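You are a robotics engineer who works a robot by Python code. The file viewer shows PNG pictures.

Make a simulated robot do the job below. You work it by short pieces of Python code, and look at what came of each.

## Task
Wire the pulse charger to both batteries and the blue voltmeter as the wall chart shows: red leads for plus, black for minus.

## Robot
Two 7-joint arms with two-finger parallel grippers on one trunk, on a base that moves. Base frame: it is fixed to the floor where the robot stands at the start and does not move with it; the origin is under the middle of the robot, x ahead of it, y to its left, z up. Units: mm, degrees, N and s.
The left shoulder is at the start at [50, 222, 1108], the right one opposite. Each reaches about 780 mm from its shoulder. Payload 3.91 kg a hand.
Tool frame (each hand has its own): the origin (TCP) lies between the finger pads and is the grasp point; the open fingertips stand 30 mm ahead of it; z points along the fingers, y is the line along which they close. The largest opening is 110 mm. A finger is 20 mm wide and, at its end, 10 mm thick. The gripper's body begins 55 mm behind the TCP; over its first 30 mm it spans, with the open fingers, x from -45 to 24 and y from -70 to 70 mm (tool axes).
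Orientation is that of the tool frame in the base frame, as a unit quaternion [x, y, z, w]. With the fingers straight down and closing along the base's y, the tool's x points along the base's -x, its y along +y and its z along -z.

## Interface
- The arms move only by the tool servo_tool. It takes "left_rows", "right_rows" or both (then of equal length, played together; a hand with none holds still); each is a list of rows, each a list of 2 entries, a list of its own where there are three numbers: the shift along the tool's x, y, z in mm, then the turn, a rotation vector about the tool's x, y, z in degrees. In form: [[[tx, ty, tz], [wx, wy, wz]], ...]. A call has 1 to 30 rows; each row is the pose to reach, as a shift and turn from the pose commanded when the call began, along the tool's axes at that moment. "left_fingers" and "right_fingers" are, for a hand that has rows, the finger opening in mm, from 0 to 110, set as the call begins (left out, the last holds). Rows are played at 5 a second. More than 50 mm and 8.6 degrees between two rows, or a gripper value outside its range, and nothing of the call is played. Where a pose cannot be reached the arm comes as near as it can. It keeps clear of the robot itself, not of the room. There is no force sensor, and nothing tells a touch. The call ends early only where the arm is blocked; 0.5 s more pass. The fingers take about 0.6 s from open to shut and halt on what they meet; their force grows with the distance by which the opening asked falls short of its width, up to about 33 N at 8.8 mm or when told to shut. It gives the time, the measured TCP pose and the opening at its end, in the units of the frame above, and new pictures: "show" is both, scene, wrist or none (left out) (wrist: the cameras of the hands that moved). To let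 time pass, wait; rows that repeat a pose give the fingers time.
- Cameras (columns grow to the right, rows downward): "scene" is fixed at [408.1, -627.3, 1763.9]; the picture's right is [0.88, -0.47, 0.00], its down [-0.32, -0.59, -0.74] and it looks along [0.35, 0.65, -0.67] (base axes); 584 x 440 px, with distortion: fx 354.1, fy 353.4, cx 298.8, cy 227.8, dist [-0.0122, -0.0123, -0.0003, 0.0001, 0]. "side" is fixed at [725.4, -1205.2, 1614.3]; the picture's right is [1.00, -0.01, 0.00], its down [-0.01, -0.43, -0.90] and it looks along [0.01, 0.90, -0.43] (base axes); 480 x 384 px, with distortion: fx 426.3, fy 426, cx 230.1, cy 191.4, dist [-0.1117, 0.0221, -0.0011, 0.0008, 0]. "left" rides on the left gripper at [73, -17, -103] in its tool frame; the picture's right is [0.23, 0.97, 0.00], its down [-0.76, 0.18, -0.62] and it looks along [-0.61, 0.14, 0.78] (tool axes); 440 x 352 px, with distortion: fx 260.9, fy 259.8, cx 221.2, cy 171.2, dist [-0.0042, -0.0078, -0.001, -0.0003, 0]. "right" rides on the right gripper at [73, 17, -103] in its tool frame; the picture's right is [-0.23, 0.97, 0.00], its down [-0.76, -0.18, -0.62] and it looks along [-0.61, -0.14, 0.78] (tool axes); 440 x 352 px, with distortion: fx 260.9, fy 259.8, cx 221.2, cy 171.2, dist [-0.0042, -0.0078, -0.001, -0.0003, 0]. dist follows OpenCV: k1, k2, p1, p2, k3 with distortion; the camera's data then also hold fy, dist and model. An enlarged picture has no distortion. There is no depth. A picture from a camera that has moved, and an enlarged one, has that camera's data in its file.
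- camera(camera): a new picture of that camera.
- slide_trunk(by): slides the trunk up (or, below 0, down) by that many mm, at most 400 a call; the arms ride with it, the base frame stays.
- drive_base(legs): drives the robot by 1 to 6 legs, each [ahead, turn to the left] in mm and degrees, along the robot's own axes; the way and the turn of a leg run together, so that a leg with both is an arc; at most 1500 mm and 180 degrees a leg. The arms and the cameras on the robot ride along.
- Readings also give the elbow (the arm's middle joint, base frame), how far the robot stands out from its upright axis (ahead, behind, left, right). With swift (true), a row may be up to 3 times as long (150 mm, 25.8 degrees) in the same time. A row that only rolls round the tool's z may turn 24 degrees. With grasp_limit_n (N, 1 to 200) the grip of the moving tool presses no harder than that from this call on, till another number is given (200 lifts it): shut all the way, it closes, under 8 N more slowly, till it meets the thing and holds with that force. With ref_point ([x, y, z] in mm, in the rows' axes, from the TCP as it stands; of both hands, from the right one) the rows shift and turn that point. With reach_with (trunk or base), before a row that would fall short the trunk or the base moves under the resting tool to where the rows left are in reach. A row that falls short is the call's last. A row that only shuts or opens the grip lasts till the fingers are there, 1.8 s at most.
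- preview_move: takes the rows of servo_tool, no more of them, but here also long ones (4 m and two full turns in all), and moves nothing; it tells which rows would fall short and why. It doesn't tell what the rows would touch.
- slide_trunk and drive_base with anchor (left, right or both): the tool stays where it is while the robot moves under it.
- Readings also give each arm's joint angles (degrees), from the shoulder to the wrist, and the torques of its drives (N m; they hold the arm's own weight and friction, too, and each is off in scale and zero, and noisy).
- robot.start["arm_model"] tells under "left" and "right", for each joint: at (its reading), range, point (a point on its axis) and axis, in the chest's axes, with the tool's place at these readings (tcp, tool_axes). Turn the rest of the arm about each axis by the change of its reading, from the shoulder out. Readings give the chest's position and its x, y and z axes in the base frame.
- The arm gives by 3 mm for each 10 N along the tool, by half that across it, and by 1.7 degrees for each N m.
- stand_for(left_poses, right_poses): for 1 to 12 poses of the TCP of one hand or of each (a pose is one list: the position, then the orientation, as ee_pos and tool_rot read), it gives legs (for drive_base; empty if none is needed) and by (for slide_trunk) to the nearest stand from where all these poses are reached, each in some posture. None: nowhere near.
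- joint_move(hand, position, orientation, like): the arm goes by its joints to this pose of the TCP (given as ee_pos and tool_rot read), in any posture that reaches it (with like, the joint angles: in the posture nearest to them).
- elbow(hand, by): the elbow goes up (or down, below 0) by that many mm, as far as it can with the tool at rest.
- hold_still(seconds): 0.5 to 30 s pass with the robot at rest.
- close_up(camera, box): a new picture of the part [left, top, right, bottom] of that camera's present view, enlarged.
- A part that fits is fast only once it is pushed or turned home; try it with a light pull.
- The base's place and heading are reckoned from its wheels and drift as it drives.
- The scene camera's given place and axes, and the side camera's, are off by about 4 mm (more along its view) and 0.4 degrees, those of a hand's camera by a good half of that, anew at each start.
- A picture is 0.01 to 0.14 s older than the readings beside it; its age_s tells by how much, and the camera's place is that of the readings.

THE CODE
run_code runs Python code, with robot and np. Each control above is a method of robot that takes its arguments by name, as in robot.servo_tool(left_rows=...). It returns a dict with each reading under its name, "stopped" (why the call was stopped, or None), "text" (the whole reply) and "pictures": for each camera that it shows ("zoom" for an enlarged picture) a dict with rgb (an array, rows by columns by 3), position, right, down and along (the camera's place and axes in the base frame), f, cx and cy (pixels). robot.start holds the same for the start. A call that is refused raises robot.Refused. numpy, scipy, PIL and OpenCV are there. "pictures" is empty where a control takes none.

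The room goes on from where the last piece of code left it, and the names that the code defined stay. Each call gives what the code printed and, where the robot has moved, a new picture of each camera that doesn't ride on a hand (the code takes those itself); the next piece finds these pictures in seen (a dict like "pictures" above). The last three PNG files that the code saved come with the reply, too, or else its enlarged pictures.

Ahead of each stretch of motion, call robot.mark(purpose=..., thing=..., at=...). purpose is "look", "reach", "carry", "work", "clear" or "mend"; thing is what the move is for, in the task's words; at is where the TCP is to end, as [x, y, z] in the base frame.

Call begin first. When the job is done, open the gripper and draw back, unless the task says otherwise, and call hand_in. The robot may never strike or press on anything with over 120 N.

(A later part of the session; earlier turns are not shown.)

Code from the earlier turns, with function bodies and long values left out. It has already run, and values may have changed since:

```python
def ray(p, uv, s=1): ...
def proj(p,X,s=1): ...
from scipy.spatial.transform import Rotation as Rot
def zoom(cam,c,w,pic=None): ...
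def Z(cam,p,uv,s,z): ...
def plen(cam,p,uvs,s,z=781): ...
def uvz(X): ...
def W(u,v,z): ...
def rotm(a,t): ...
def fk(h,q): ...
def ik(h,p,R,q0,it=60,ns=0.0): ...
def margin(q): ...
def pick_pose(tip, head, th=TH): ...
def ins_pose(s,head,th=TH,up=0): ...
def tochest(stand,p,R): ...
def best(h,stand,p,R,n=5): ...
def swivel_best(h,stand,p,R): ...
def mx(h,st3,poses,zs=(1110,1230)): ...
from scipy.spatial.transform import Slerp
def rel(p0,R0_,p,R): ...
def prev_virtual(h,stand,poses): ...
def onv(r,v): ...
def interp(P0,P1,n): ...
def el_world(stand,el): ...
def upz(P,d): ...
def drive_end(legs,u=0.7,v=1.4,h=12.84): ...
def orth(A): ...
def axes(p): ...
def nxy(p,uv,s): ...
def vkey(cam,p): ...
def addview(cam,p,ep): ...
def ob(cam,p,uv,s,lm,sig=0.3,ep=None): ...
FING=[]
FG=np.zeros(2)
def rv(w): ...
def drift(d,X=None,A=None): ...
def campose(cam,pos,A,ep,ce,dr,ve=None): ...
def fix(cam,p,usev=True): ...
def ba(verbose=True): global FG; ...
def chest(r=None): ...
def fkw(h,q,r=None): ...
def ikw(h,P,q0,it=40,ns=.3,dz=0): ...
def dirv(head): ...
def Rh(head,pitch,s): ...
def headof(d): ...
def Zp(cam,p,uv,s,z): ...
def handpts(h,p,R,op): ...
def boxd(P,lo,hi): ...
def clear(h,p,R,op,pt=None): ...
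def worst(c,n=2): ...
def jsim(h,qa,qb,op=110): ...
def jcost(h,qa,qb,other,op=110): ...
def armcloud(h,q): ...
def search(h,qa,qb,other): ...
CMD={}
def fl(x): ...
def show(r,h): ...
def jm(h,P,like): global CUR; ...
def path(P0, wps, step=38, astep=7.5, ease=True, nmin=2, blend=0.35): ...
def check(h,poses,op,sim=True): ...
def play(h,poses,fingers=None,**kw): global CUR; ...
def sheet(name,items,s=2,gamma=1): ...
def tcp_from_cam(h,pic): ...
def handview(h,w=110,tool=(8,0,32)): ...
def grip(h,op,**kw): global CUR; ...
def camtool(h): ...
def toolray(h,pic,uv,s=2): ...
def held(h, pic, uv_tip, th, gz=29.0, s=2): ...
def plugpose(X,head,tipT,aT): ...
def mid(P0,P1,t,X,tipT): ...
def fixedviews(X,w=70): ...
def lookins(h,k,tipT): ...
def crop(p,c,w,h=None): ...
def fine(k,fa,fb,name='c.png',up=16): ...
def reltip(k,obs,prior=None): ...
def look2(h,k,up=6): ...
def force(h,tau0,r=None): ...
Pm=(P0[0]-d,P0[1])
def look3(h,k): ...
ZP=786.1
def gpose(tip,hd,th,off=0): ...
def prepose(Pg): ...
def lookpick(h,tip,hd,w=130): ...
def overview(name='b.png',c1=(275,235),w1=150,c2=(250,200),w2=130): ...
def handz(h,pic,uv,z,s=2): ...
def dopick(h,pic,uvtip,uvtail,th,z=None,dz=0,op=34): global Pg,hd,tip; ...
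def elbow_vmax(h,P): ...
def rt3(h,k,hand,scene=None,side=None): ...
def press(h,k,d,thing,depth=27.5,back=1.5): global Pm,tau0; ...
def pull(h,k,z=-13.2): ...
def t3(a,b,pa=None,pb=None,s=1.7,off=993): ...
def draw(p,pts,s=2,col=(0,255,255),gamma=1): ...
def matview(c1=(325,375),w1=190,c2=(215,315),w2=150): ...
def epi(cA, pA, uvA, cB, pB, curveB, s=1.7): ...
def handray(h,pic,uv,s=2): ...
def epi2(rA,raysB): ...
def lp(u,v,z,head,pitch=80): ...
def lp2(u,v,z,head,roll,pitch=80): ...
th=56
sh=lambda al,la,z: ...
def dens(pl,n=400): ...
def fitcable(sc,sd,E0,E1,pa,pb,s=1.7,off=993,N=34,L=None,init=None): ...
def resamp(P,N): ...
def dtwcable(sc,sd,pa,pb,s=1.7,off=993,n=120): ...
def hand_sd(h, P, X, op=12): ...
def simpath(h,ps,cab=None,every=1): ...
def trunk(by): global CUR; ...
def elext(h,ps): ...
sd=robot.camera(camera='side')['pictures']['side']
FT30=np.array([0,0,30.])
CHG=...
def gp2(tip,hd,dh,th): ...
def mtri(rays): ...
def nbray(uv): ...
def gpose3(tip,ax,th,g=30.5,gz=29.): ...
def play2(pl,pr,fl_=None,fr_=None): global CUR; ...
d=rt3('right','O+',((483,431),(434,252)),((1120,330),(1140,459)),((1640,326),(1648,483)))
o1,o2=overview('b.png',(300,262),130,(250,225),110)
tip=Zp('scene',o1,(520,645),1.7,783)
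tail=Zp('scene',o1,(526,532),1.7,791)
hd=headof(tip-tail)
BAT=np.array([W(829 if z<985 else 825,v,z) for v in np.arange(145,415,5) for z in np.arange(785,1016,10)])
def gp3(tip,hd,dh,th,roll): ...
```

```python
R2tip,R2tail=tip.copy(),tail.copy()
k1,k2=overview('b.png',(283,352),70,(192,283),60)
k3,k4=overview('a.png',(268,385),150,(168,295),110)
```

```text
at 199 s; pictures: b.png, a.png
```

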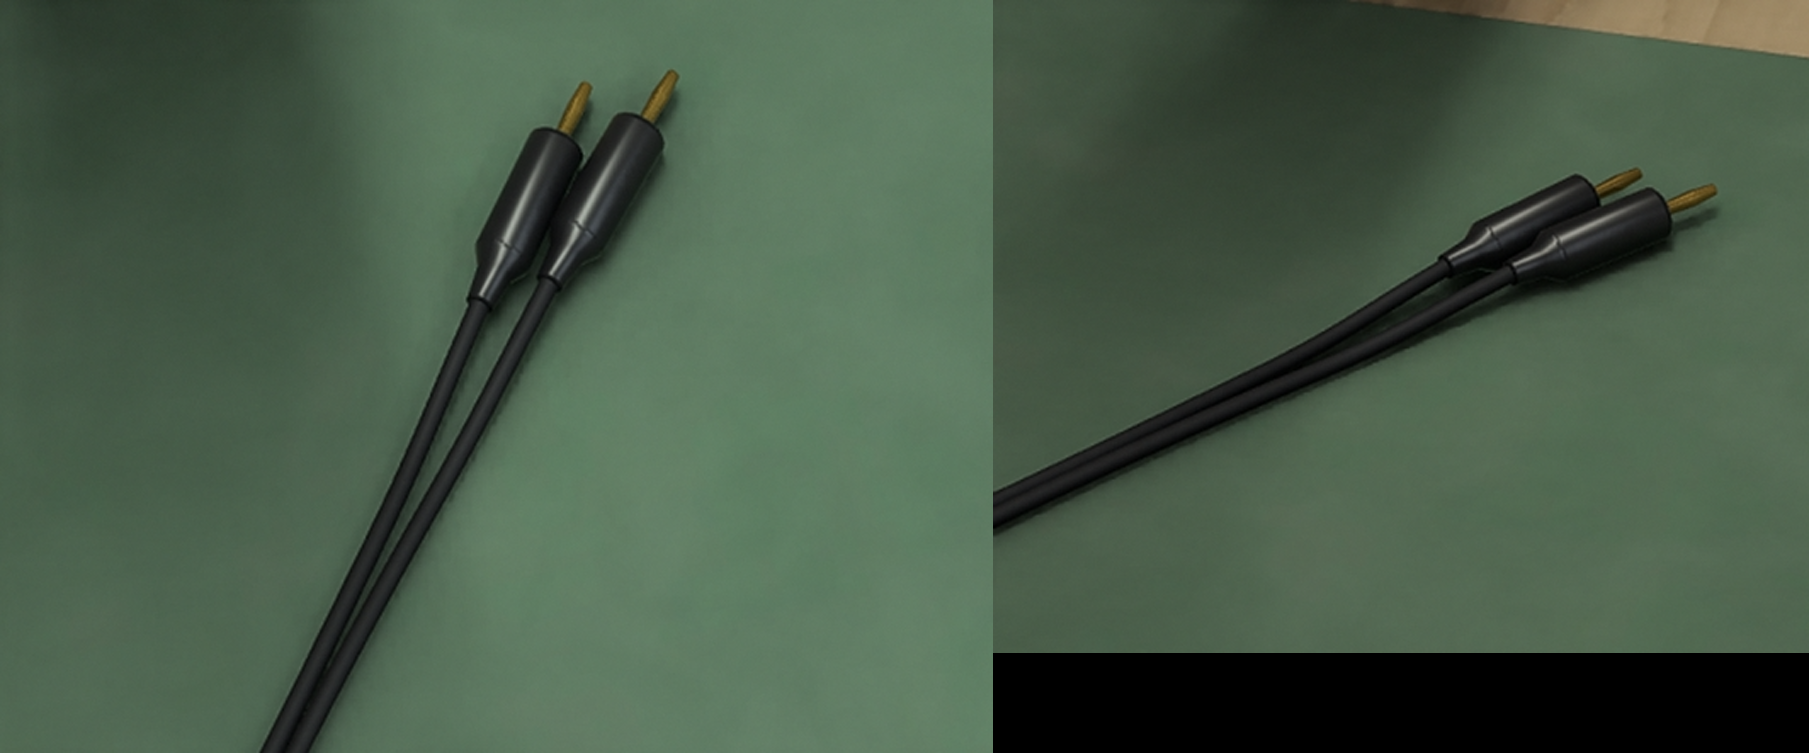

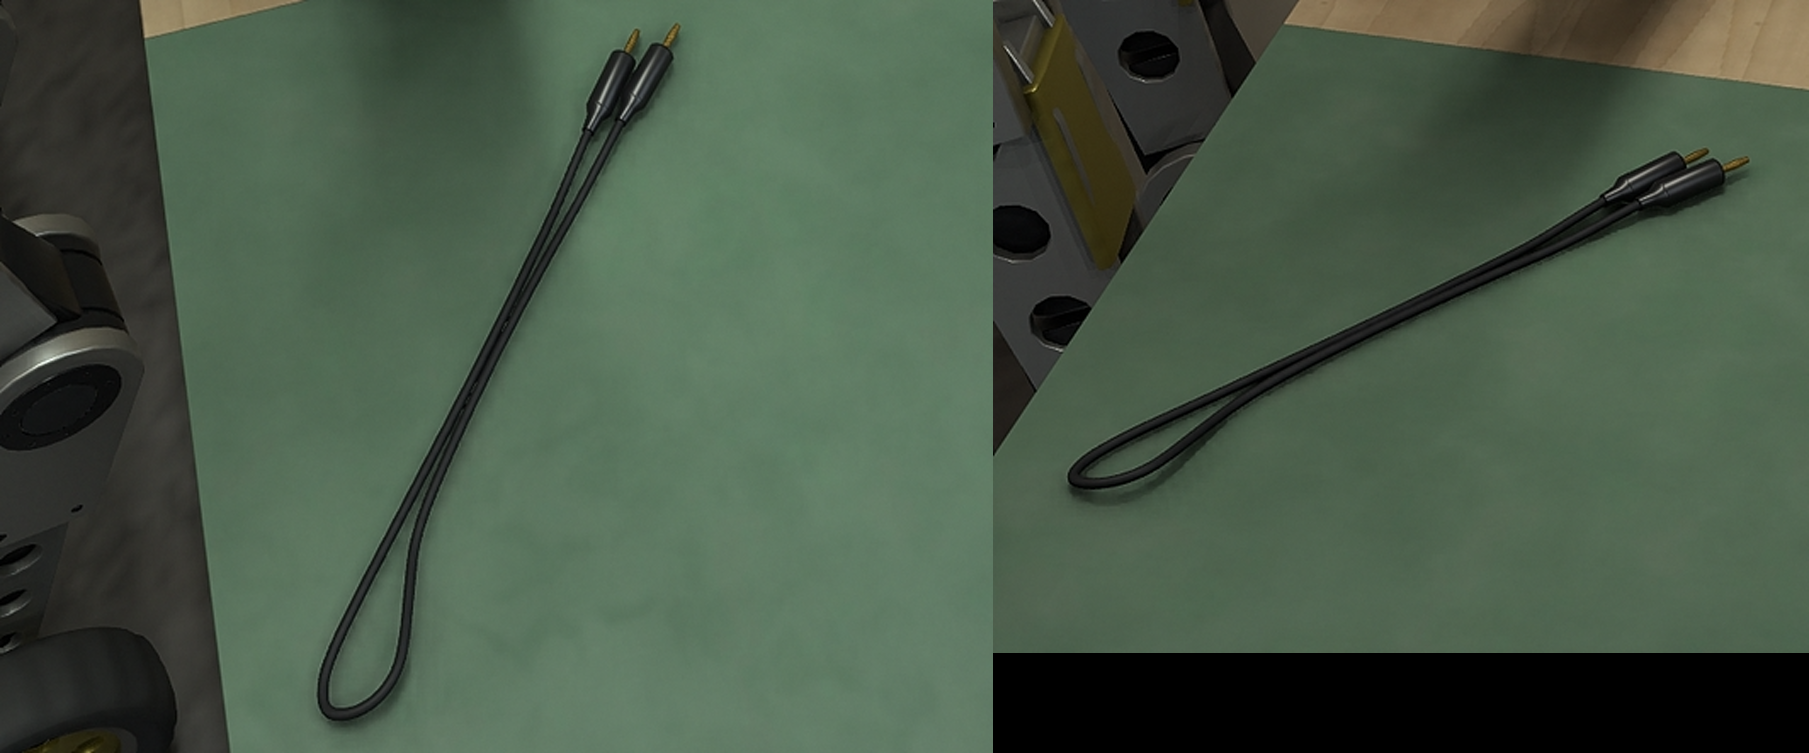

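```python
KA=Zp('scene',k1,(586,84),1.7,ZP); KAt=Zp('scene',k1,(479,300),1.7,ZP); KB=Zp('scene',k1,(674,72),1.7,ZP); KBt=Zp('scene',k1,(549,281),1.7,ZP)
print(uvz(KA),uvz(KAt),headof(KA-KAt),np.linalg.norm(KA-KAt)); print(uvz(KB),uvz(KBt),headof(KB-KBt),np.linalg.norm(KB-KBt))
a=dirv(headof(KB-KBt)); n=dirv(headof(KB-KBt)+90)
for nm,X in (('KA',KA),('KAt',KAt),('cA1',Zp('scene',k1,(452,370),1.7,785)),('cB1',Zp('scene',k1,(512,355),1.7,785)),('cA2',Zp('scene',k1,(415,460),1.7,783)),('cB2',Zp('scene',k1,(462,450),1.7,783))): print(nm,round((X-KB)@a,1),round((X-KB)@n,1))
print(t3((586,84),(1641,173),k1,k2),t3((479,300),(1446,266),k1,k2),t3((674,72),(1716,189),k1,k2),t3((549,281),(1512,274),k1,k2))
print(FING if 'FING' in globals() else '', FG if 'FG' in globals() else '')
```

```text
[680.82  71.63 786.1 ] [645.97  27.3  786.1 ] 51.827879470638436 56.38981359078748
[700.37  69.39 786.1 ] [661.45  27.65 786.1 ] 47.000031150203455 57.072575790252344
KA -11.7 15.8
KAt -67.9 11.1
cA1 -84.0 8.5
cB1 -75.1 -1.0
cA2 -104.2 5.9
cB2 -97.7 -1.7
(array([681.,  72., 786.]), [0.2, 0.2]) (array([646.,  27., 786.]), [0.2, 0.2]) (array([701.,  70., 786.]), [0.1, 0.1]) (array([662.,  28., 785.]), [0.1, 0.1])
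[('left', array([-0.37, -0.3 ]), array([  9.7, -56. ,  29.7])), ('left', array([-0.37, -0.18]), array([ -9.7, -56. ,  29.7])), ('left', array([ 0.37, -0.15]), array([ 9.7, 56. , 29.7])), ('left', array([ 0.31, -0.04]), array([-9.7, 56. , 29.7])), ('right', array([-0.36, -0.13]), array([  9.7, -56. ,  29.7])), ('right', array([-0.31, -0.03]), array([ -9.7, -56. ,  29.7])), ('right', array([ 0.39, -0.3 ]), array([ 9.7, 56. , 29.7])), ('right', array([ 0.39, -0.17]), array([-9.7, 56. , 29.7])), ('left', array([-0.1 , -0.25]), array([  9.7, -18.1,  29.7])), ('left', array([ 0.13, -0.19]), array([ 9.7, 18.1, 29.7])), ('right', array([-0.12, -0.18]), array([  9.7 , -17.95,  29.7 ])), ('right', array([ 0.12, -0.24]), array([ 9.7 , 17.95, 29.7 ]))] [-0.19  0.06]
at 199 s; pictures: none, as the robot has not moved
```

```python
hdB=headof(KB-KBt)
PgK=upz(gpose(KB,hdB,th),-.5)
shK=lambda al,la,z,P=PgK,a=a,n=n:(P[0]+a*al+n*la+[0,0,z],P[1])
PpreK=shK(22,-8,45)
P0=(Pm[0]+[0,0,-15.8],Pm[1]); P1=(P0[0]-P0[1][:,2]*55,P0[1])
def rollz(P,deg): return (P[0],P[1]@Rot.from_rotvec([0,0,np.radians(deg)]).as_matrix())
def rollpath(P0,wps,roll,t0=0.,t1=1.,**kw):
    # path through wps (given without the roll), with a roll about tool z spread over it
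    ps=path(P0,wps,**kw); N_=len(ps); s_=np.clip((np.arange(1,N_+1)/N_-t0)/(t1-t0),0,1); s_=s_*s_*(3-2*s_)*.4+.6*s_
    return [rollz(P,roll*x) for P,x in zip(ps,s_)]
for sg in (1,-1):
    Pe=rollz(PpreK,-180*sg)
    ps=[P1]+rollpath(P1,[(W(660,250,950),Rh(40,48,-1)),upz(Pe,35),Pe],180*sg,.1,.85,step=22)
    print('roll',sg); simpath('right',ps,None,4)
```

```text
roll 1
0 [47, 18, -76, 100, 3, -61, 61] 0.0 tip [732, 429, 884] el [566, 30, 1025] 348  [('chg', 34), ('bat', 76)]
4 [41, 30, -69, 115, 11, -67, 69] 0.0 tip [701, 361, 892] el [548, -33, 1023] 348  [('chg', 68), ('bat', 100)]
8 [26, 38, -50, 128, 21, -74, 101] 0.0 tip [669, 294, 908] el [496, -90, 1007] 347  [('bat', 130), ('table', 134)]
12 [5, 42, -23, 130, 32, -71, 133] 0.0 tip [684, 221, 902] el [422, -128, 995] 329  [('bat', 111), ('table', 115)]
16 [-8, 28, 5, 124, 42, -79, 148] 0.0 tip [710, 135, 883] el [357, -93, 958] 283  [('table', 93), ('bat', 113)]
20 [-9, 18, 18, 114, 43, -83, 141] 0.0 tip [721, 78, 837] el [340, -52, 940] 236  [('table', 51), ('bat', 132)]
21 [-9, 17, 18, 113, 42, -83, 140] 0.0 tip [721, 78, 831] el [339, -45, 937] 235  [('table', 45), ('bat', 132)]
roll -1
0 [47, 18, -76, 100, 3, -61, 61] 0.0 tip [732, 429, 884] el [566, 30, 1025] 348  [('chg', 34), ('bat', 76)]
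4 [51, 32, -80, 115, 13, -66, 47] 0.0 tip [709, 350, 892] el [575, -37, 1057] 348  [('chg', 70), ('bat', 99)]
8 [65, 48, -93, 128, 23, -63, 5] 0.0 tip [695, 260, 907] el [577, -106, 1128] 347  [('bat', 122), ('table', 134)]
12 [75, 64, -107, 130, 28, -47, -56] 0.0 tip [712, 189, 901] el [539, -168, 1176] 329  [('table', 115), ('bat', 126)]
16 [79, 77, -114, 124, 41, -32, -124] 0.0 tip [718, 126, 882] el [489, -207, 1196] 283  [('table', 94), ('bat', 116)]
20 [75, 79, -117, 114, 52, -21, -157] 0.0 tip [721, 78, 837] el [476, -214, 1193] 236  [('table', 51), ('bat', 132)]
21 [74, 79, -116, 113, 50, -21, -156] 0.0 tip [721, 78, 831] el [479, -212, 1190] 235  [('table', 45), ('bat', 132)]
at 199 s; pictures: none, as the robot has not moved
```

```python
Pe=rollz(PpreK,-180)
ps=path(P0,[P1],ease=False,step=30)+rollpath(P1,[(W(660,250,950),Rh(40,48,-1)),upz(Pe,35),Pe],180,.1,.85,step=26)
steps=[np.degrees(Rot.from_matrix(b[1]@a_[1].T).magnitude()) for a_,b in zip([P0]+ps[:-1],ps)]; print(len(ps),np.round(steps,1))
try: print(check('right',ps,24))
except Exception as e: print(e)
```

```text
20 [ 0.   0.   1.1  2.5  9.6 11.5 13.1 14.3 15.1 15.4 15.4 15.2 14.7 13.9 12.6 11.1  9.2  2.2  0.2  0. ]
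n 20 clear [('chg', 18), ('table', 45), ('bat', 58), ('S-', 142)] margin 13 e 0.0 q [-10.0, 19.0, 17.0, 113.0, 43.0, -82.0, 141.0] | every row is in reach
True
at 199 s; pictures: scene, side
```

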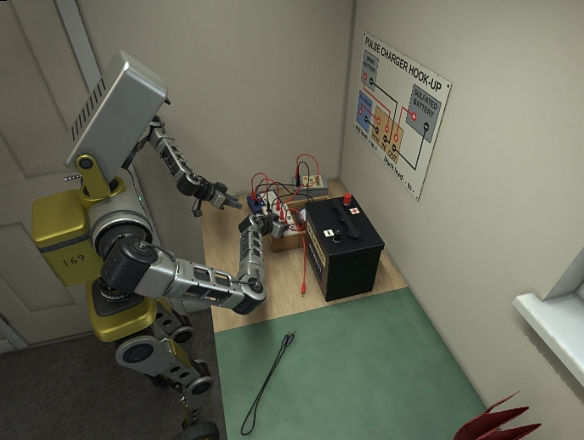

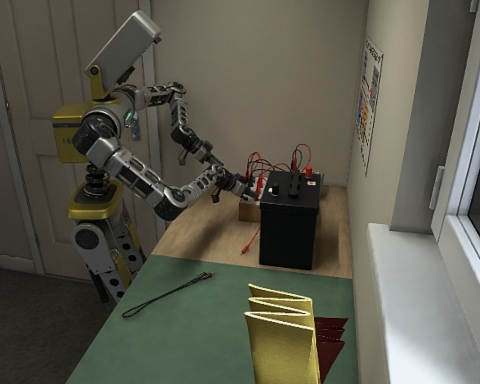

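```python
def retime(P0,ps,step=38,astep=8.0):
    pp=np.array([P0[0]]+[p[0] for p in ps]); RR=Rot.from_matrix([P0[1]]+[p[1] for p in ps])
    c=np.r_[0,np.cumsum(np.maximum(np.linalg.norm(np.diff(pp,axis=0),axis=1)/step,np.degrees((RR[1:]*RR[:-1].inv()).magnitude())/astep)+1e-9)]
    T=c[-1]; n_=int(np.ceil(T+1.5)); w=np.ones(n_); w[0]=.55;w[-1]=.3;w[-2]=.7; s=np.cumsum(w)/w.sum()*T; s[-1]=T; sl=Slerp(c,RR)
    return [(np.array([np.interp(x,c,pp[:,j]) for j in range(3)]),sl(min(x,T)).as_matrix()) for x in s]
ps=retime(P0,path(P0,[P1],ease=False,step=5)+rollpath(P1,[(W(660,250,950),Rh(40,48,-1)),upz(Pe,35),Pe],180,.06,.9,step=5,astep=2,ease=False,blend=.35*4),step=30)
steps=[np.degrees(Rot.from_matrix(b[1]@a_[1].T).magnitude()) for a_,b in zip([P0]+ps[:-1],ps)]; print(len(ps),np.round(steps,1))
print([min(hand_sd('right',P,CHG,30).values()) for P in ps[:10]])
if check('right',ps,30) and max(steps)<8.5:
    robot.mark(purpose='clear',thing='red lead, OUT plus',at=fl(P1[0]))
    play('right',[P0,P0],30)
    if play('right',ps[:3]):
        robot.mark(purpose='reach',thing='black lead for SULFATED battery minus',at=fl(PpreK[0]))
        play('right',ps[3:],24)
    aK=lookpick('right',KB,hdB,150)
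    o1,o2=overview('b.png',(300,262),130,(250,225),110)
```

```text
28 [0.  0.  1.6 6.5 7.8 7.8 7.8 7.8 7.8 7.8 7.8 7.8 7.8 7.8 7.8 7.8 7.8 7.8 7.8 7.8 7.8 7.8 7.8 7.8 7.8 4.4 0.2 0. ]
[18, 31, 44, 52, 64, 77, 89, 102, 115, 127]
n 28 clear [('chg', 12), ('table', 45), ('bat', 52), ('S-', 140)] margin 13 e 0.0 q [-8.0, 16.0, 19.0, 113.0, 42.0, -84.0, 139.0] | every row is in reach
right t=199.7 stop=None uvz=[750.6 441.8 898.5] open=29.9 q=[48, 12, -76, 84, 3, -52, 61] el=[ 567.   60. 1024.] chestz=1220.1 err=[ 1.6 -0.3  0.1] rerr=[ 0.23 -0.03  0.07]
["right joints allow a turn about the tool's z of: [110.0, -310.0]"]
right t=200.8 stop=None uvz=[705.2 395.2 932.6] open=29.9 q=[47, 22, -76, 104, 5, -63, 61] el=[ 567.   11. 1028.] chestz=1219.9 err=[-1.8 -0.2  1. ] rerr=[-0.08  0.16 -0.33]
["right joints allow a turn about the tool's z of: [130.0, -310.0]"]
right t=206.2 stop=None uvz=[688.8  44.9 853.4] open=24.2 q=[-14, 37, 7, 113, 52, -68, 154] el=[ 345. -134.  982.] chestz=1219.3 err=[-0.5 -0.9 -1.2] rerr=[ 0.04 -0.05  0.02]
["right joints allow a turn about the tool's z of: [50.0, -360.0]"]
at 206 s; pictures: scene, side, a.png, b.png
```

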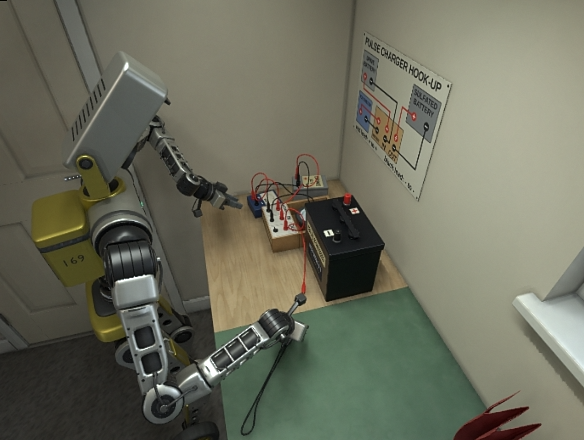

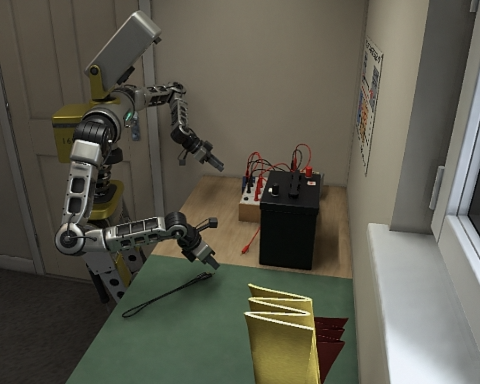

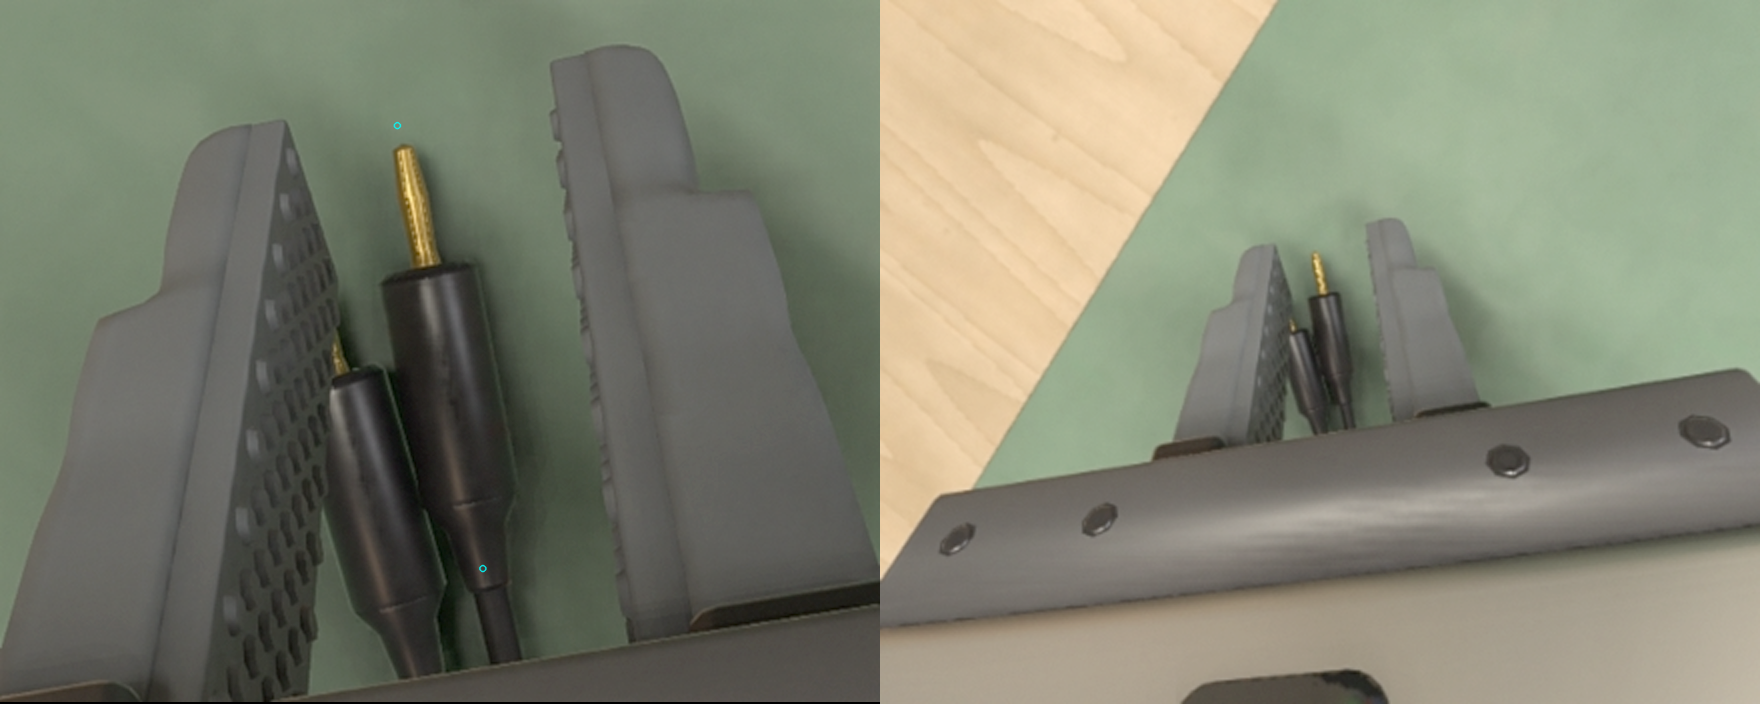

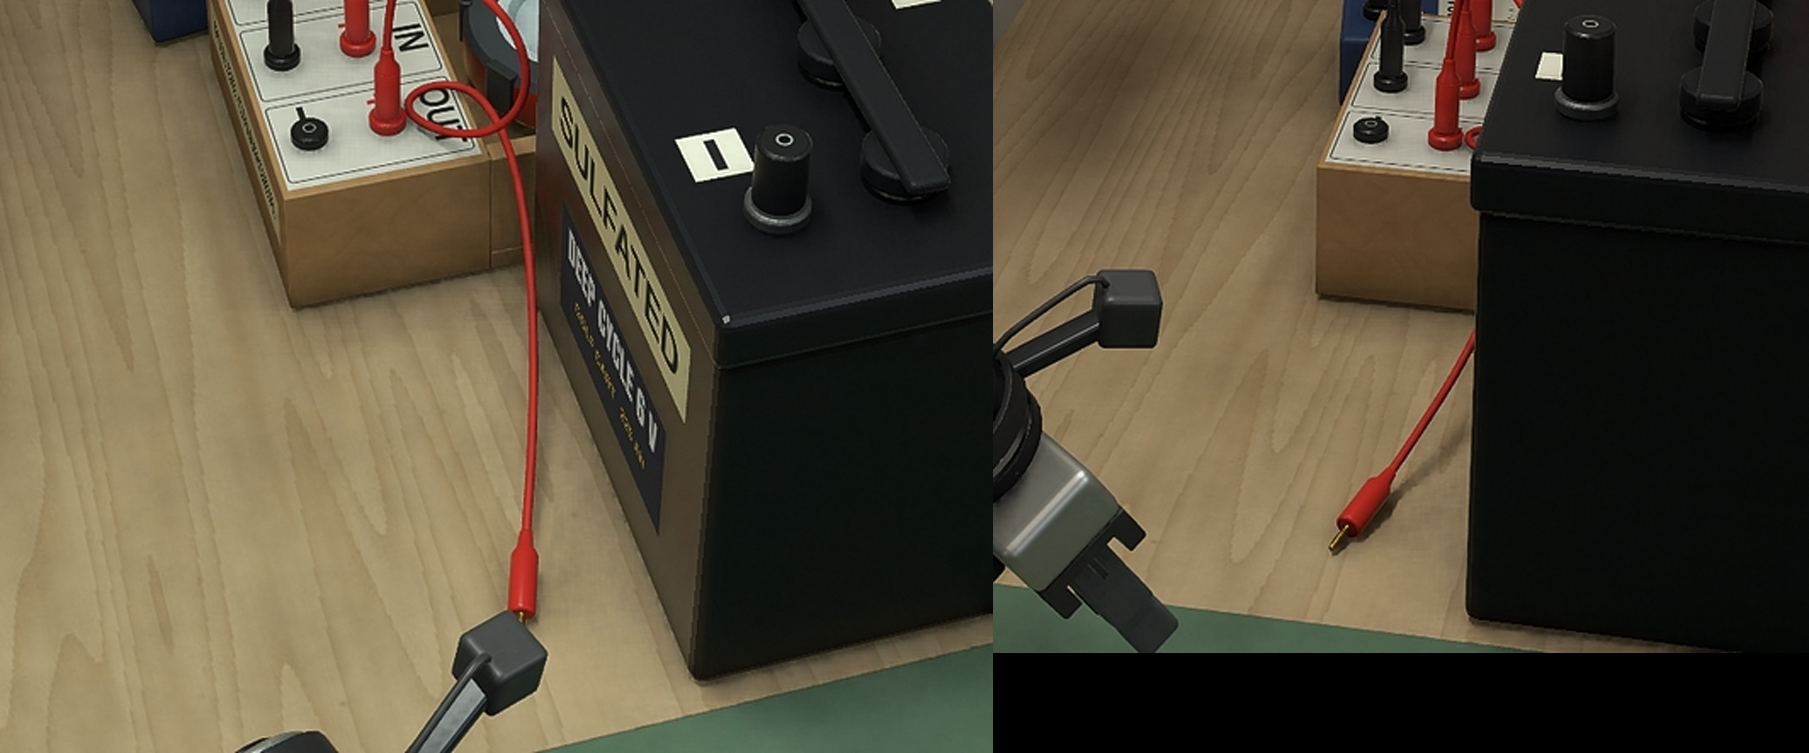

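```python
ax=R2tip-R2tail; ax/=np.linalg.norm(ax); pd=np.degrees(np.arcsin(-ax[2])); print(pd)
cR=R2tip-ax*30.5
hh=-85; Rg=Rh(hh,th+8,1); nn=dirv(hh+90)
Pg=(cR-nn*25-Rg[:,2]*29-[0,0,.3],Rg); Ppre=(Pg[0]-nn*6+[0,0,45],Rg)
print(uvz(cR),uvz(Pg[0]+Rg[:,2]*29),hand_sd('left',Pg,BAT,90),hand_sd('left',Pg,CHG,90))
P0=CMD['left']
ps=path(P0,[mid(P0,Ppre,.5,W(640,400,930),FT30),mid(P0,Ppre,.95,W(715,250,870),FT30),Ppre])
simpath('left',ps+[Pg],BAT,2); print(elext('left',ps)); check('left',ps+[Pg],90)
q,e,pt=ikw('left',Pg,[57,30,-85,70,85,-55,120],30,.15); _,_,axs,_=fk('left',q); print('wrist',uvz(pt[5]),'axis',uvz(chest()[1]@axs[5]))
RH=handpts('right',*CMD['right'],24); print([min(hand_sd('left',P,RH,90).values()) for P in ps[-4:]+[Pg]])
```

```text
7.8395487057194275
[769.17 218.58 787.16] [744.26 216.4  786.86] {'fing': 27, 'body': 16, 'mot': 56, 'cam': 38, 'brk': 48, 'wr': 39} {'fing': 155, 'body': 124, 'mot': 104, 'cam': 212, 'brk': 169, 'wr': 104}
0 [82, 55, -112, 135, 18, -77, 102] 0.0 tip [608, 538, 916] el [356, 751, 1186] 753 [('fing', 232), ('body', 237)] [('wall', 23), ('chg', 110)]
2 [78, 46, -102, 131, 32, -83, 109] 0.0 tip [614, 493, 913] el [396, 727, 1171] 727 [('body', 205), ('fing', 208)] [('wall', 48), ('chg', 100)]
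4 [76, 38, -95, 124, 44, -86, 117] 0.0 tip [620, 448, 911] el [427, 700, 1158] 700 [('body', 177), ('fing', 187)] [('wall', 75), ('chg', 90)]
6 [74, 30, -90, 116, 54, -86, 124] 0.0 tip [628, 402, 911] el [451, 673, 1147] 673 [('body', 152), ('fing', 173)] [('chg', 81), ('wall', 102)]
8 [71, 23, -86, 106, 60, -84, 130] 0.0 tip [644, 355, 903] el [469, 642, 1131] 644 [('body', 122), ('mot', 149)] [('chg', 74), ('bat', 119)]
10 [68, 16, -82, 92, 65, -80, 133] 0.0 tip [668, 307, 889] el [481, 607, 1111] 612 [('body', 91), ('wr', 117)] [('chg', 87), ('bat', 88)]
12 [64, 8, -78, 78, 69, -76, 135] 0.0 tip [693, 260, 876] el [489, 568, 1092] 576 [('body', 65), ('wr', 89)] [('bat', 60), ('table', 100)]
14 [60, -2, -74, 59, 72, -70, 133] 0.0 tip [724, 210, 851] el [494, 513, 1078] 523 [('body', 36), ('wr', 61)] [('bat', 31), ('S-', 71)]
16 [60, -10, -73, 44, 74, -66, 127] 0.0 tip [740, 187, 828] el [496, 474, 1077] 481 [('body', 22), ('cam', 43)] [('bat', 15), ('table', 47)]
17 [58, -17, -73, 26, 77, -60, 115] 0.0 tip [746, 188, 783] el [491, 434, 1077] 438 [('body', 16), ('cam', 38)] [('table', 2), ('bat', 9)]
[808, 795, 781, 765, 750, 738, 727, 715, 701, 686, 671, 654, 636, 616, 586, 560, 547]
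n 18 clear [('table', 2), ('bat', 9), ('wall', 23), ('S-', 44)] margin 5 e 0.0 q [58.0, -17.0, -73.0, 26.0, 77.0, -60.0, 115.0] | every row is in reach
wrist [735.78 311.99 983.71] axis [-0.36 -0.85  0.4 ]
[158, 141, 130, 122, 130]
at 206 s; pictures: scene, side
```

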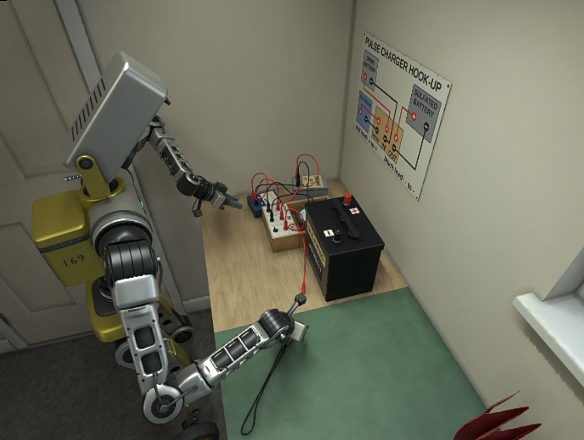

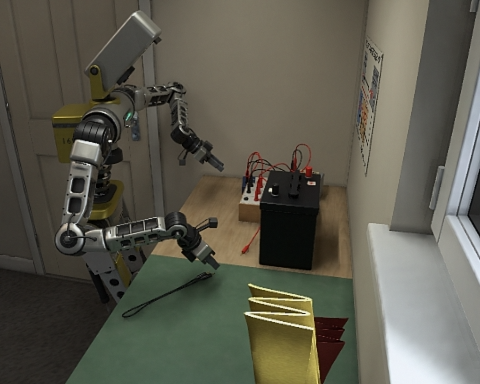

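```python
robot.mark(purpose='reach',thing='red lead, other end, for SULFATED battery plus',at=fl(Pg[0]))
play('left',ps,90)
a1=lookpick('left',R2tip,hd,170)
o1,o2=overview('b.png',(300,262),130,(250,225),110)
```

```text
left t=209.9 stop=None uvz=[735.2 230.4 856.8] open=90.4 q=[61, -9, -78, 45, 79, -64, 128] el=[ 501.  480. 1083.] chestz=1219.0 err=[-2.   1.9 -1.1] rerr=[-0.22 -0.05 -0.15]
["left joints allow a turn about the tool's z of: [300.0, -40.0]"]
at 210 s; pictures: scene, side, a.png, b.png
```

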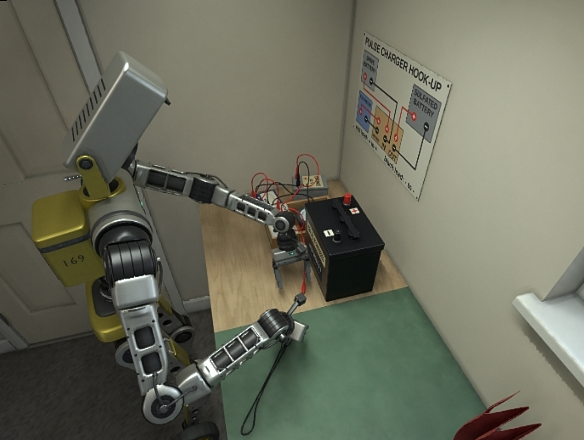

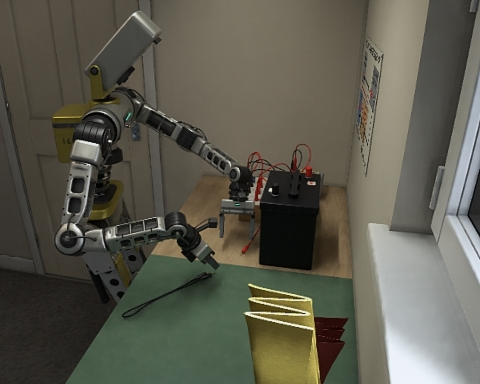

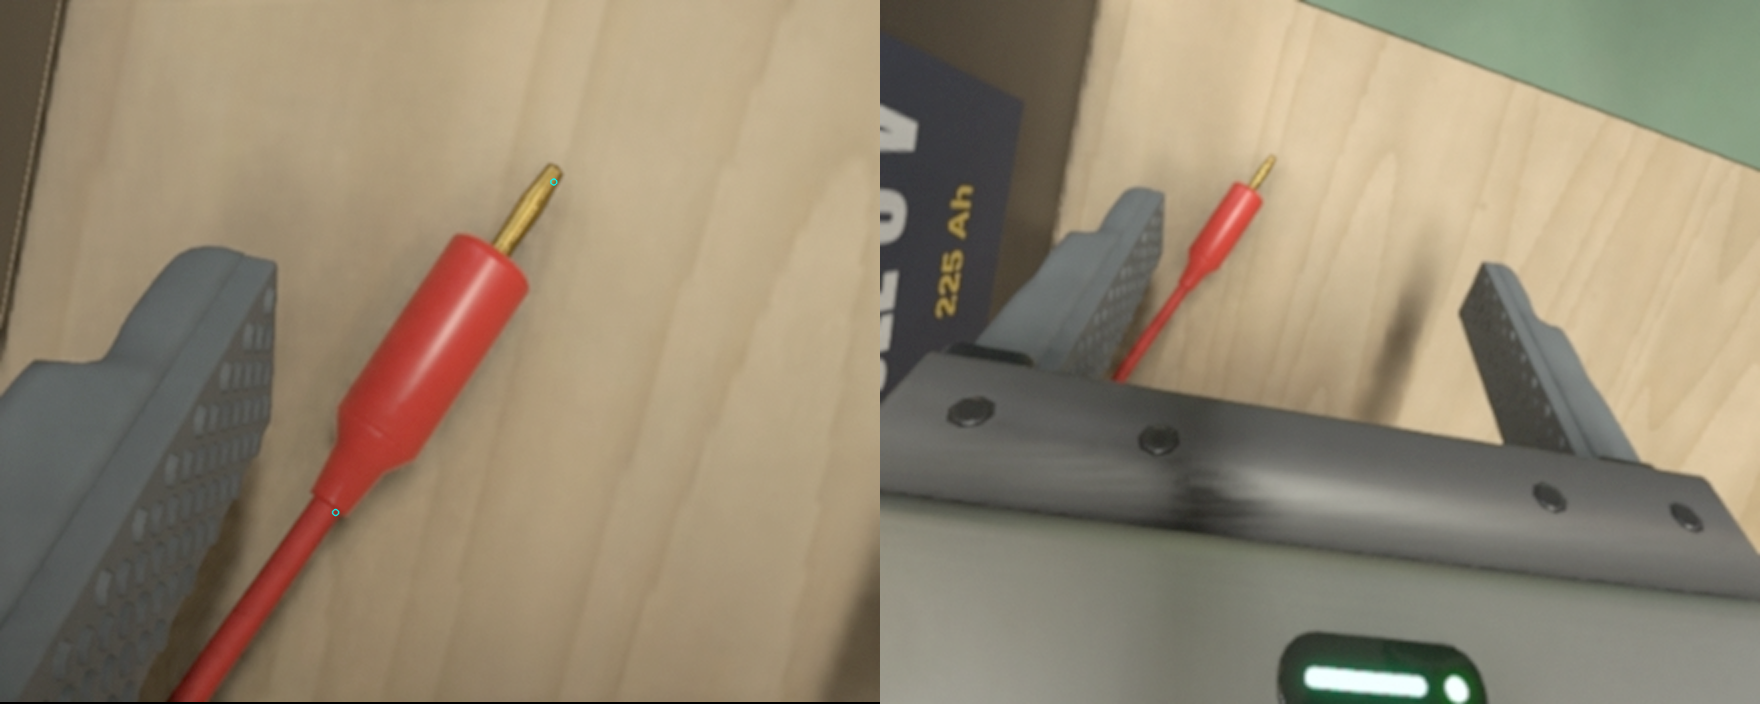

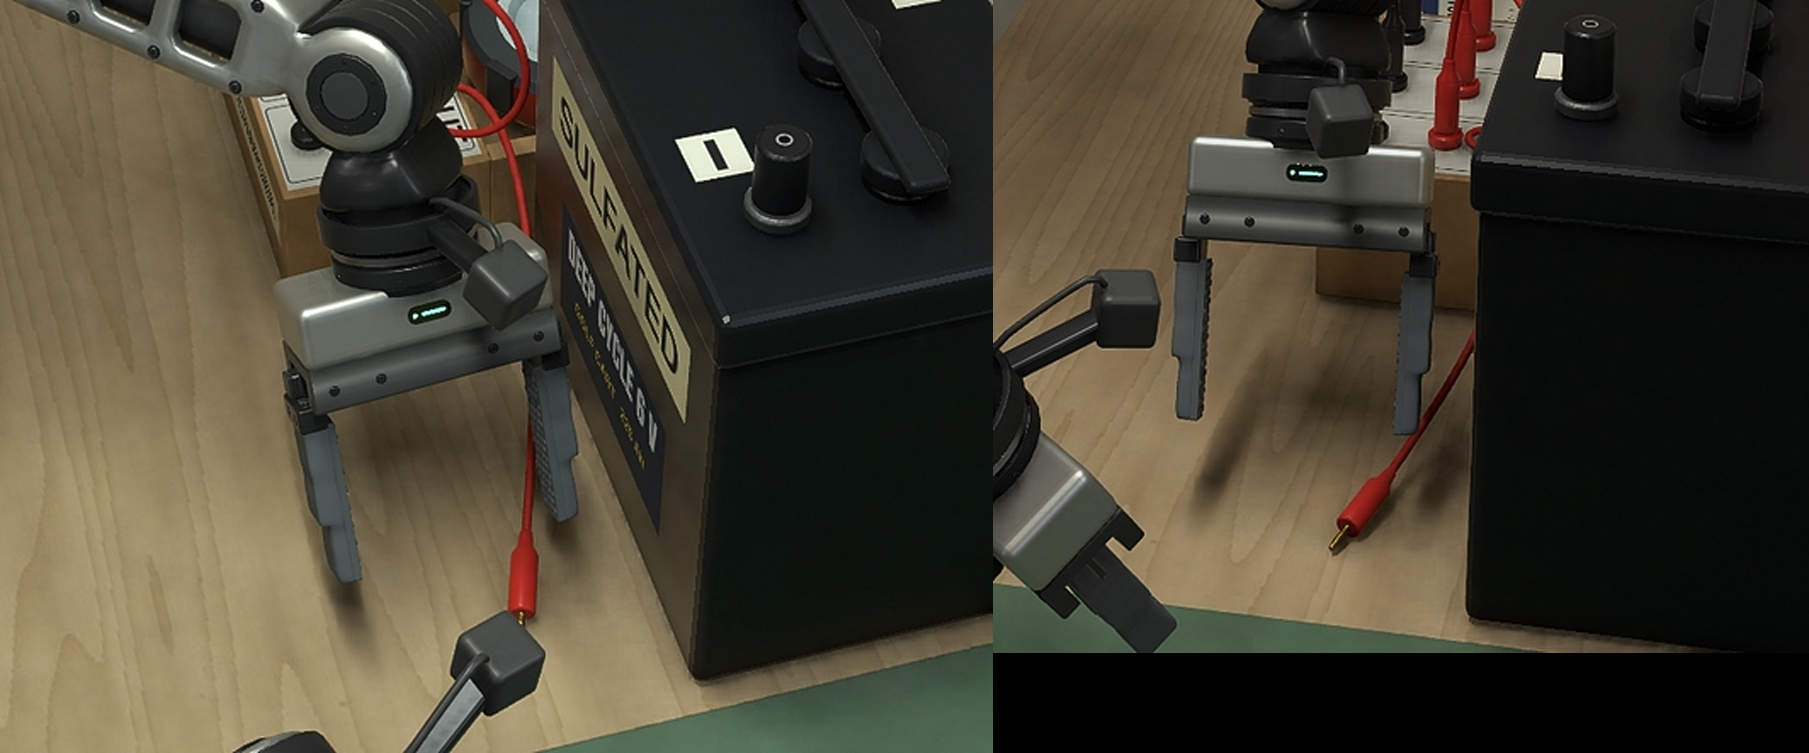

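```python
tip=handz('left',a1,(555,169),783); tail=handz('left',a1,(328,502),792); ax=tip-tail; print(uvz(tip),headof(ax),np.linalg.norm(ax)); ax/=np.linalg.norm(ax)
cR=tip-ax*30.5; cR[2]=787.2
Pg=(cR-nn*26-Rg[:,2]*29,Rg); print(hand_sd('left',Pg,BAT,90))
ps=path(CMD['left'],[upz(Pg,14),Pg],step=18)
R2_=Rh(-93,th+8,1); Pg2=(cR-nn*33+dirv(90)*3-R2_[:,2]*29,R2_); print(hand_sd('left',Pg2,BAT,34))
if check('left',ps+[Pg2],90) and play('left',ps):
    play('left',interp(Pg,Pg2,3),30)
    a1=handview('left',150); z1=zoom('side',proj(fix('side',sd),cR-nn*30),48); sheet('a.png',[('left',a1,[]),('side',z1,[])],gamma=.7)
```

```text
[760.86 187.38 783.  ] -108.82497005233601 57.22772040195854
{'fing': 26, 'body': 15, 'mot': 56, 'cam': 38, 'brk': 48, 'wr': 39}
{'fing': 60, 'body': 17, 'mot': 55, 'cam': 48, 'brk': 53, 'wr': 34}
n 6 clear [('table', 2), ('bat', 8), ('S-', 42), ('chg', 102)] margin 0 e 0.0 q [61.0, -23.0, -76.0, 14.0, 85.0, -62.0, 101.0] | every row is in reach
left t=211.2 stop=None uvz=[743.  226.7 811.9] open=90.4 q=[59, -17, -76, 26, 80, -60, 116] el=[ 492.  436. 1078.] chestz=1219.0 err=[-0.6  0.4 -1.4] rerr=[-0.11 -0.09 -0.05]
["left joints allow a turn about the tool's z of: [280.0, -50.0]"]
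left t=212.1 stop=None uvz=[737.5 230.9 813.6] open=29.9 q=[60, -20, -74, 20, 82, -63, 104] el=[ 496.  424. 1085.] chestz=1219.0 err=[-0.8  2.2  0.3] rerr=[-0.31 -0.22  0.2 ]
["left joints allow a turn about the tool's z of: [270.0, -70.0]"]
at 212 s; pictures: scene, side, a.png
```

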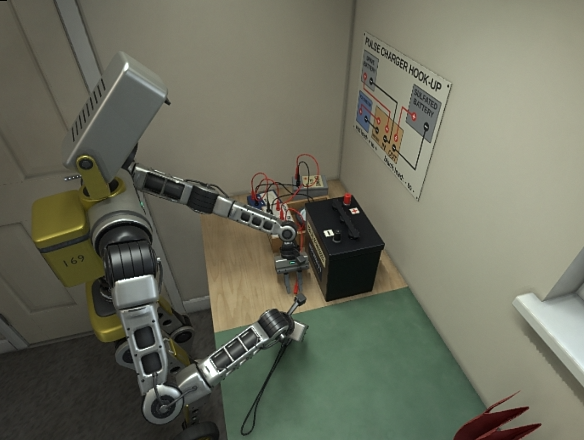

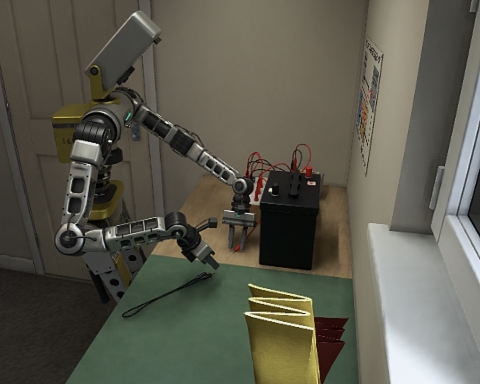

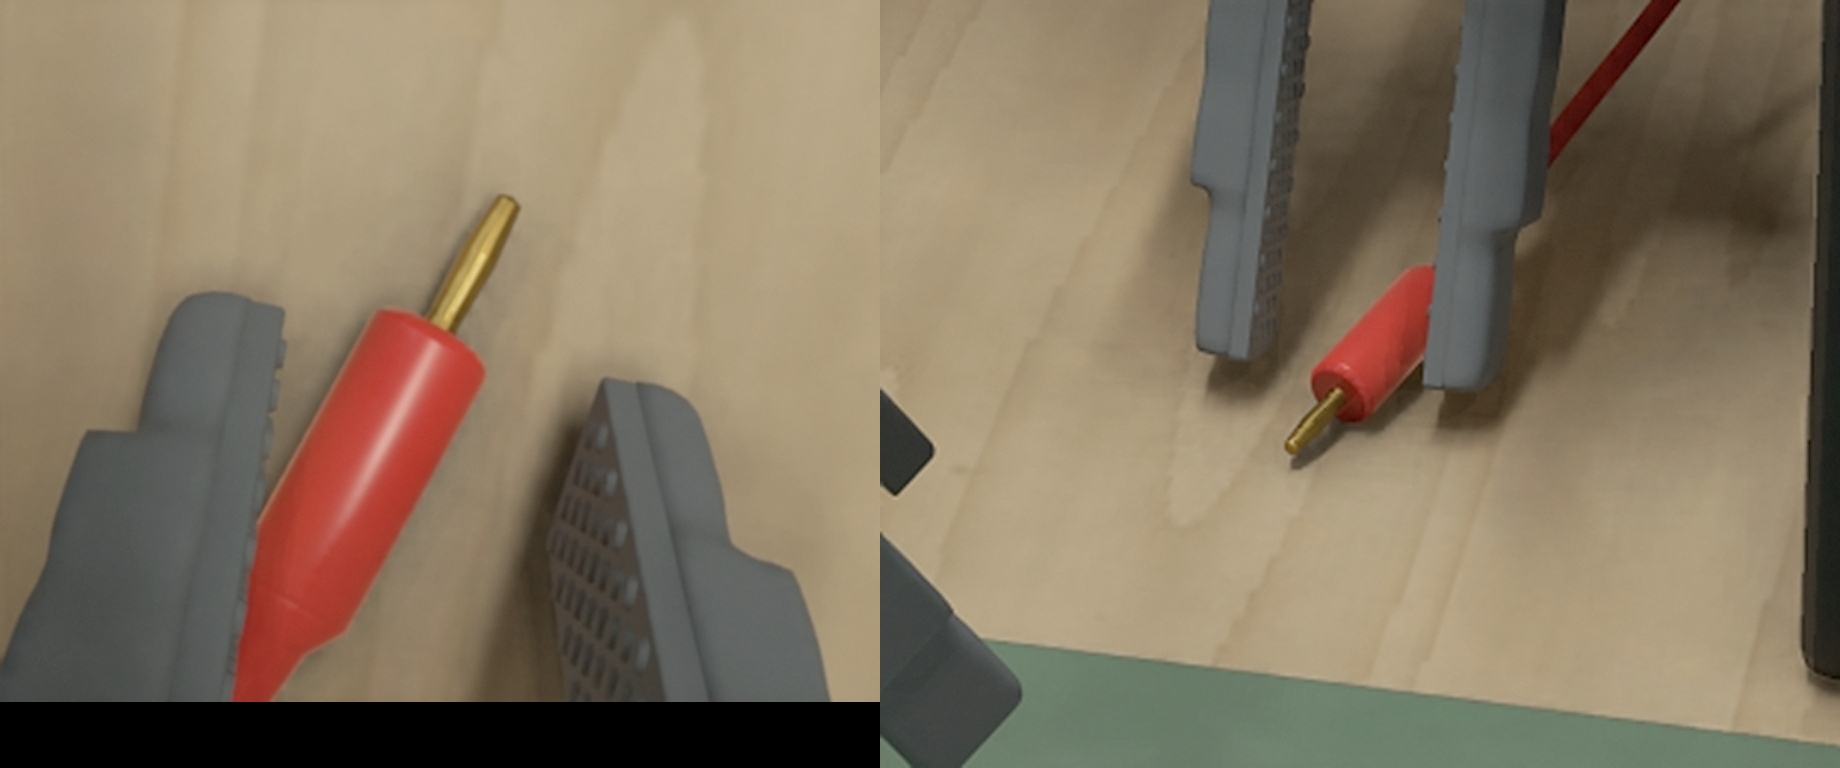

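```python
X,e=mtri([handray('left',a1,(509,200)),ray(fix('side',z1),(1293-880,446),2)]); print('tri',uvz(X),e)
tip=handz('left',a1,(509,200),783.3); sh_=handz('left',a1,(290,625),790); ax=tip-sh_; print(uvz(tip),headof(ax),np.linalg.norm(ax)); ax/=np.linalg.norm(ax)
P0=CMD['left']; G=P0[0]+P0[1][:,2]*29; print('grasp pt from tip',(tip-G)@ax,'lat',(G-tip)@np.cross([0,0,1],ax),'z',G[2])
```

```text
tri [732.95 192.58 786.63] [0.1, 0.1]
[732.38 192.24 783.3 ] -109.87838735157864 47.65413047952757
grasp pt from tip 24.476125994952394 lat -3.043344701452826 z 787.2
at 212 s; pictures: none, as the robot has not moved
```

```python
Pg=(P0[0]-ax*[1,1,0]*4.5-[0,0,.2],P0[1])
play('left',[Pg,Pg]); grip('left',0)
a3=handview('left',120); z1=zoom('side',proj(fix('side',sd),cR-nn*30),48); sheet('c.png',[('left',a3,[]),('side',z1,[])],gamma=.7)
```

```text
left t=212.6 stop=None uvz=[738.9 233.6 812. ] open=29.9 q=[60, -20, -74, 20, 82, -63, 104] el=[ 496.  421. 1085.] chestz=1219.0 err=[-1.   0.7 -1.1] rerr=[-0.2  -0.27  0.3 ]
["left joints allow a turn about the tool's z of: [270.0, -70.0]"]
left t=213.2 stop=None uvz=[739.  233.6 812.1] open=11.3 q=[60, -20, -74, 18, 82, -63, 102] el=[ 495.  418. 1084.] chestz=1219.0 err=[-0.9  0.7 -1. ] rerr=[-0.22 -0.24 -0.29]
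["left joints allow a turn about the tool's z of: [270.0, -70.0]"]
at 213 s; pictures: scene, side, c.png
```

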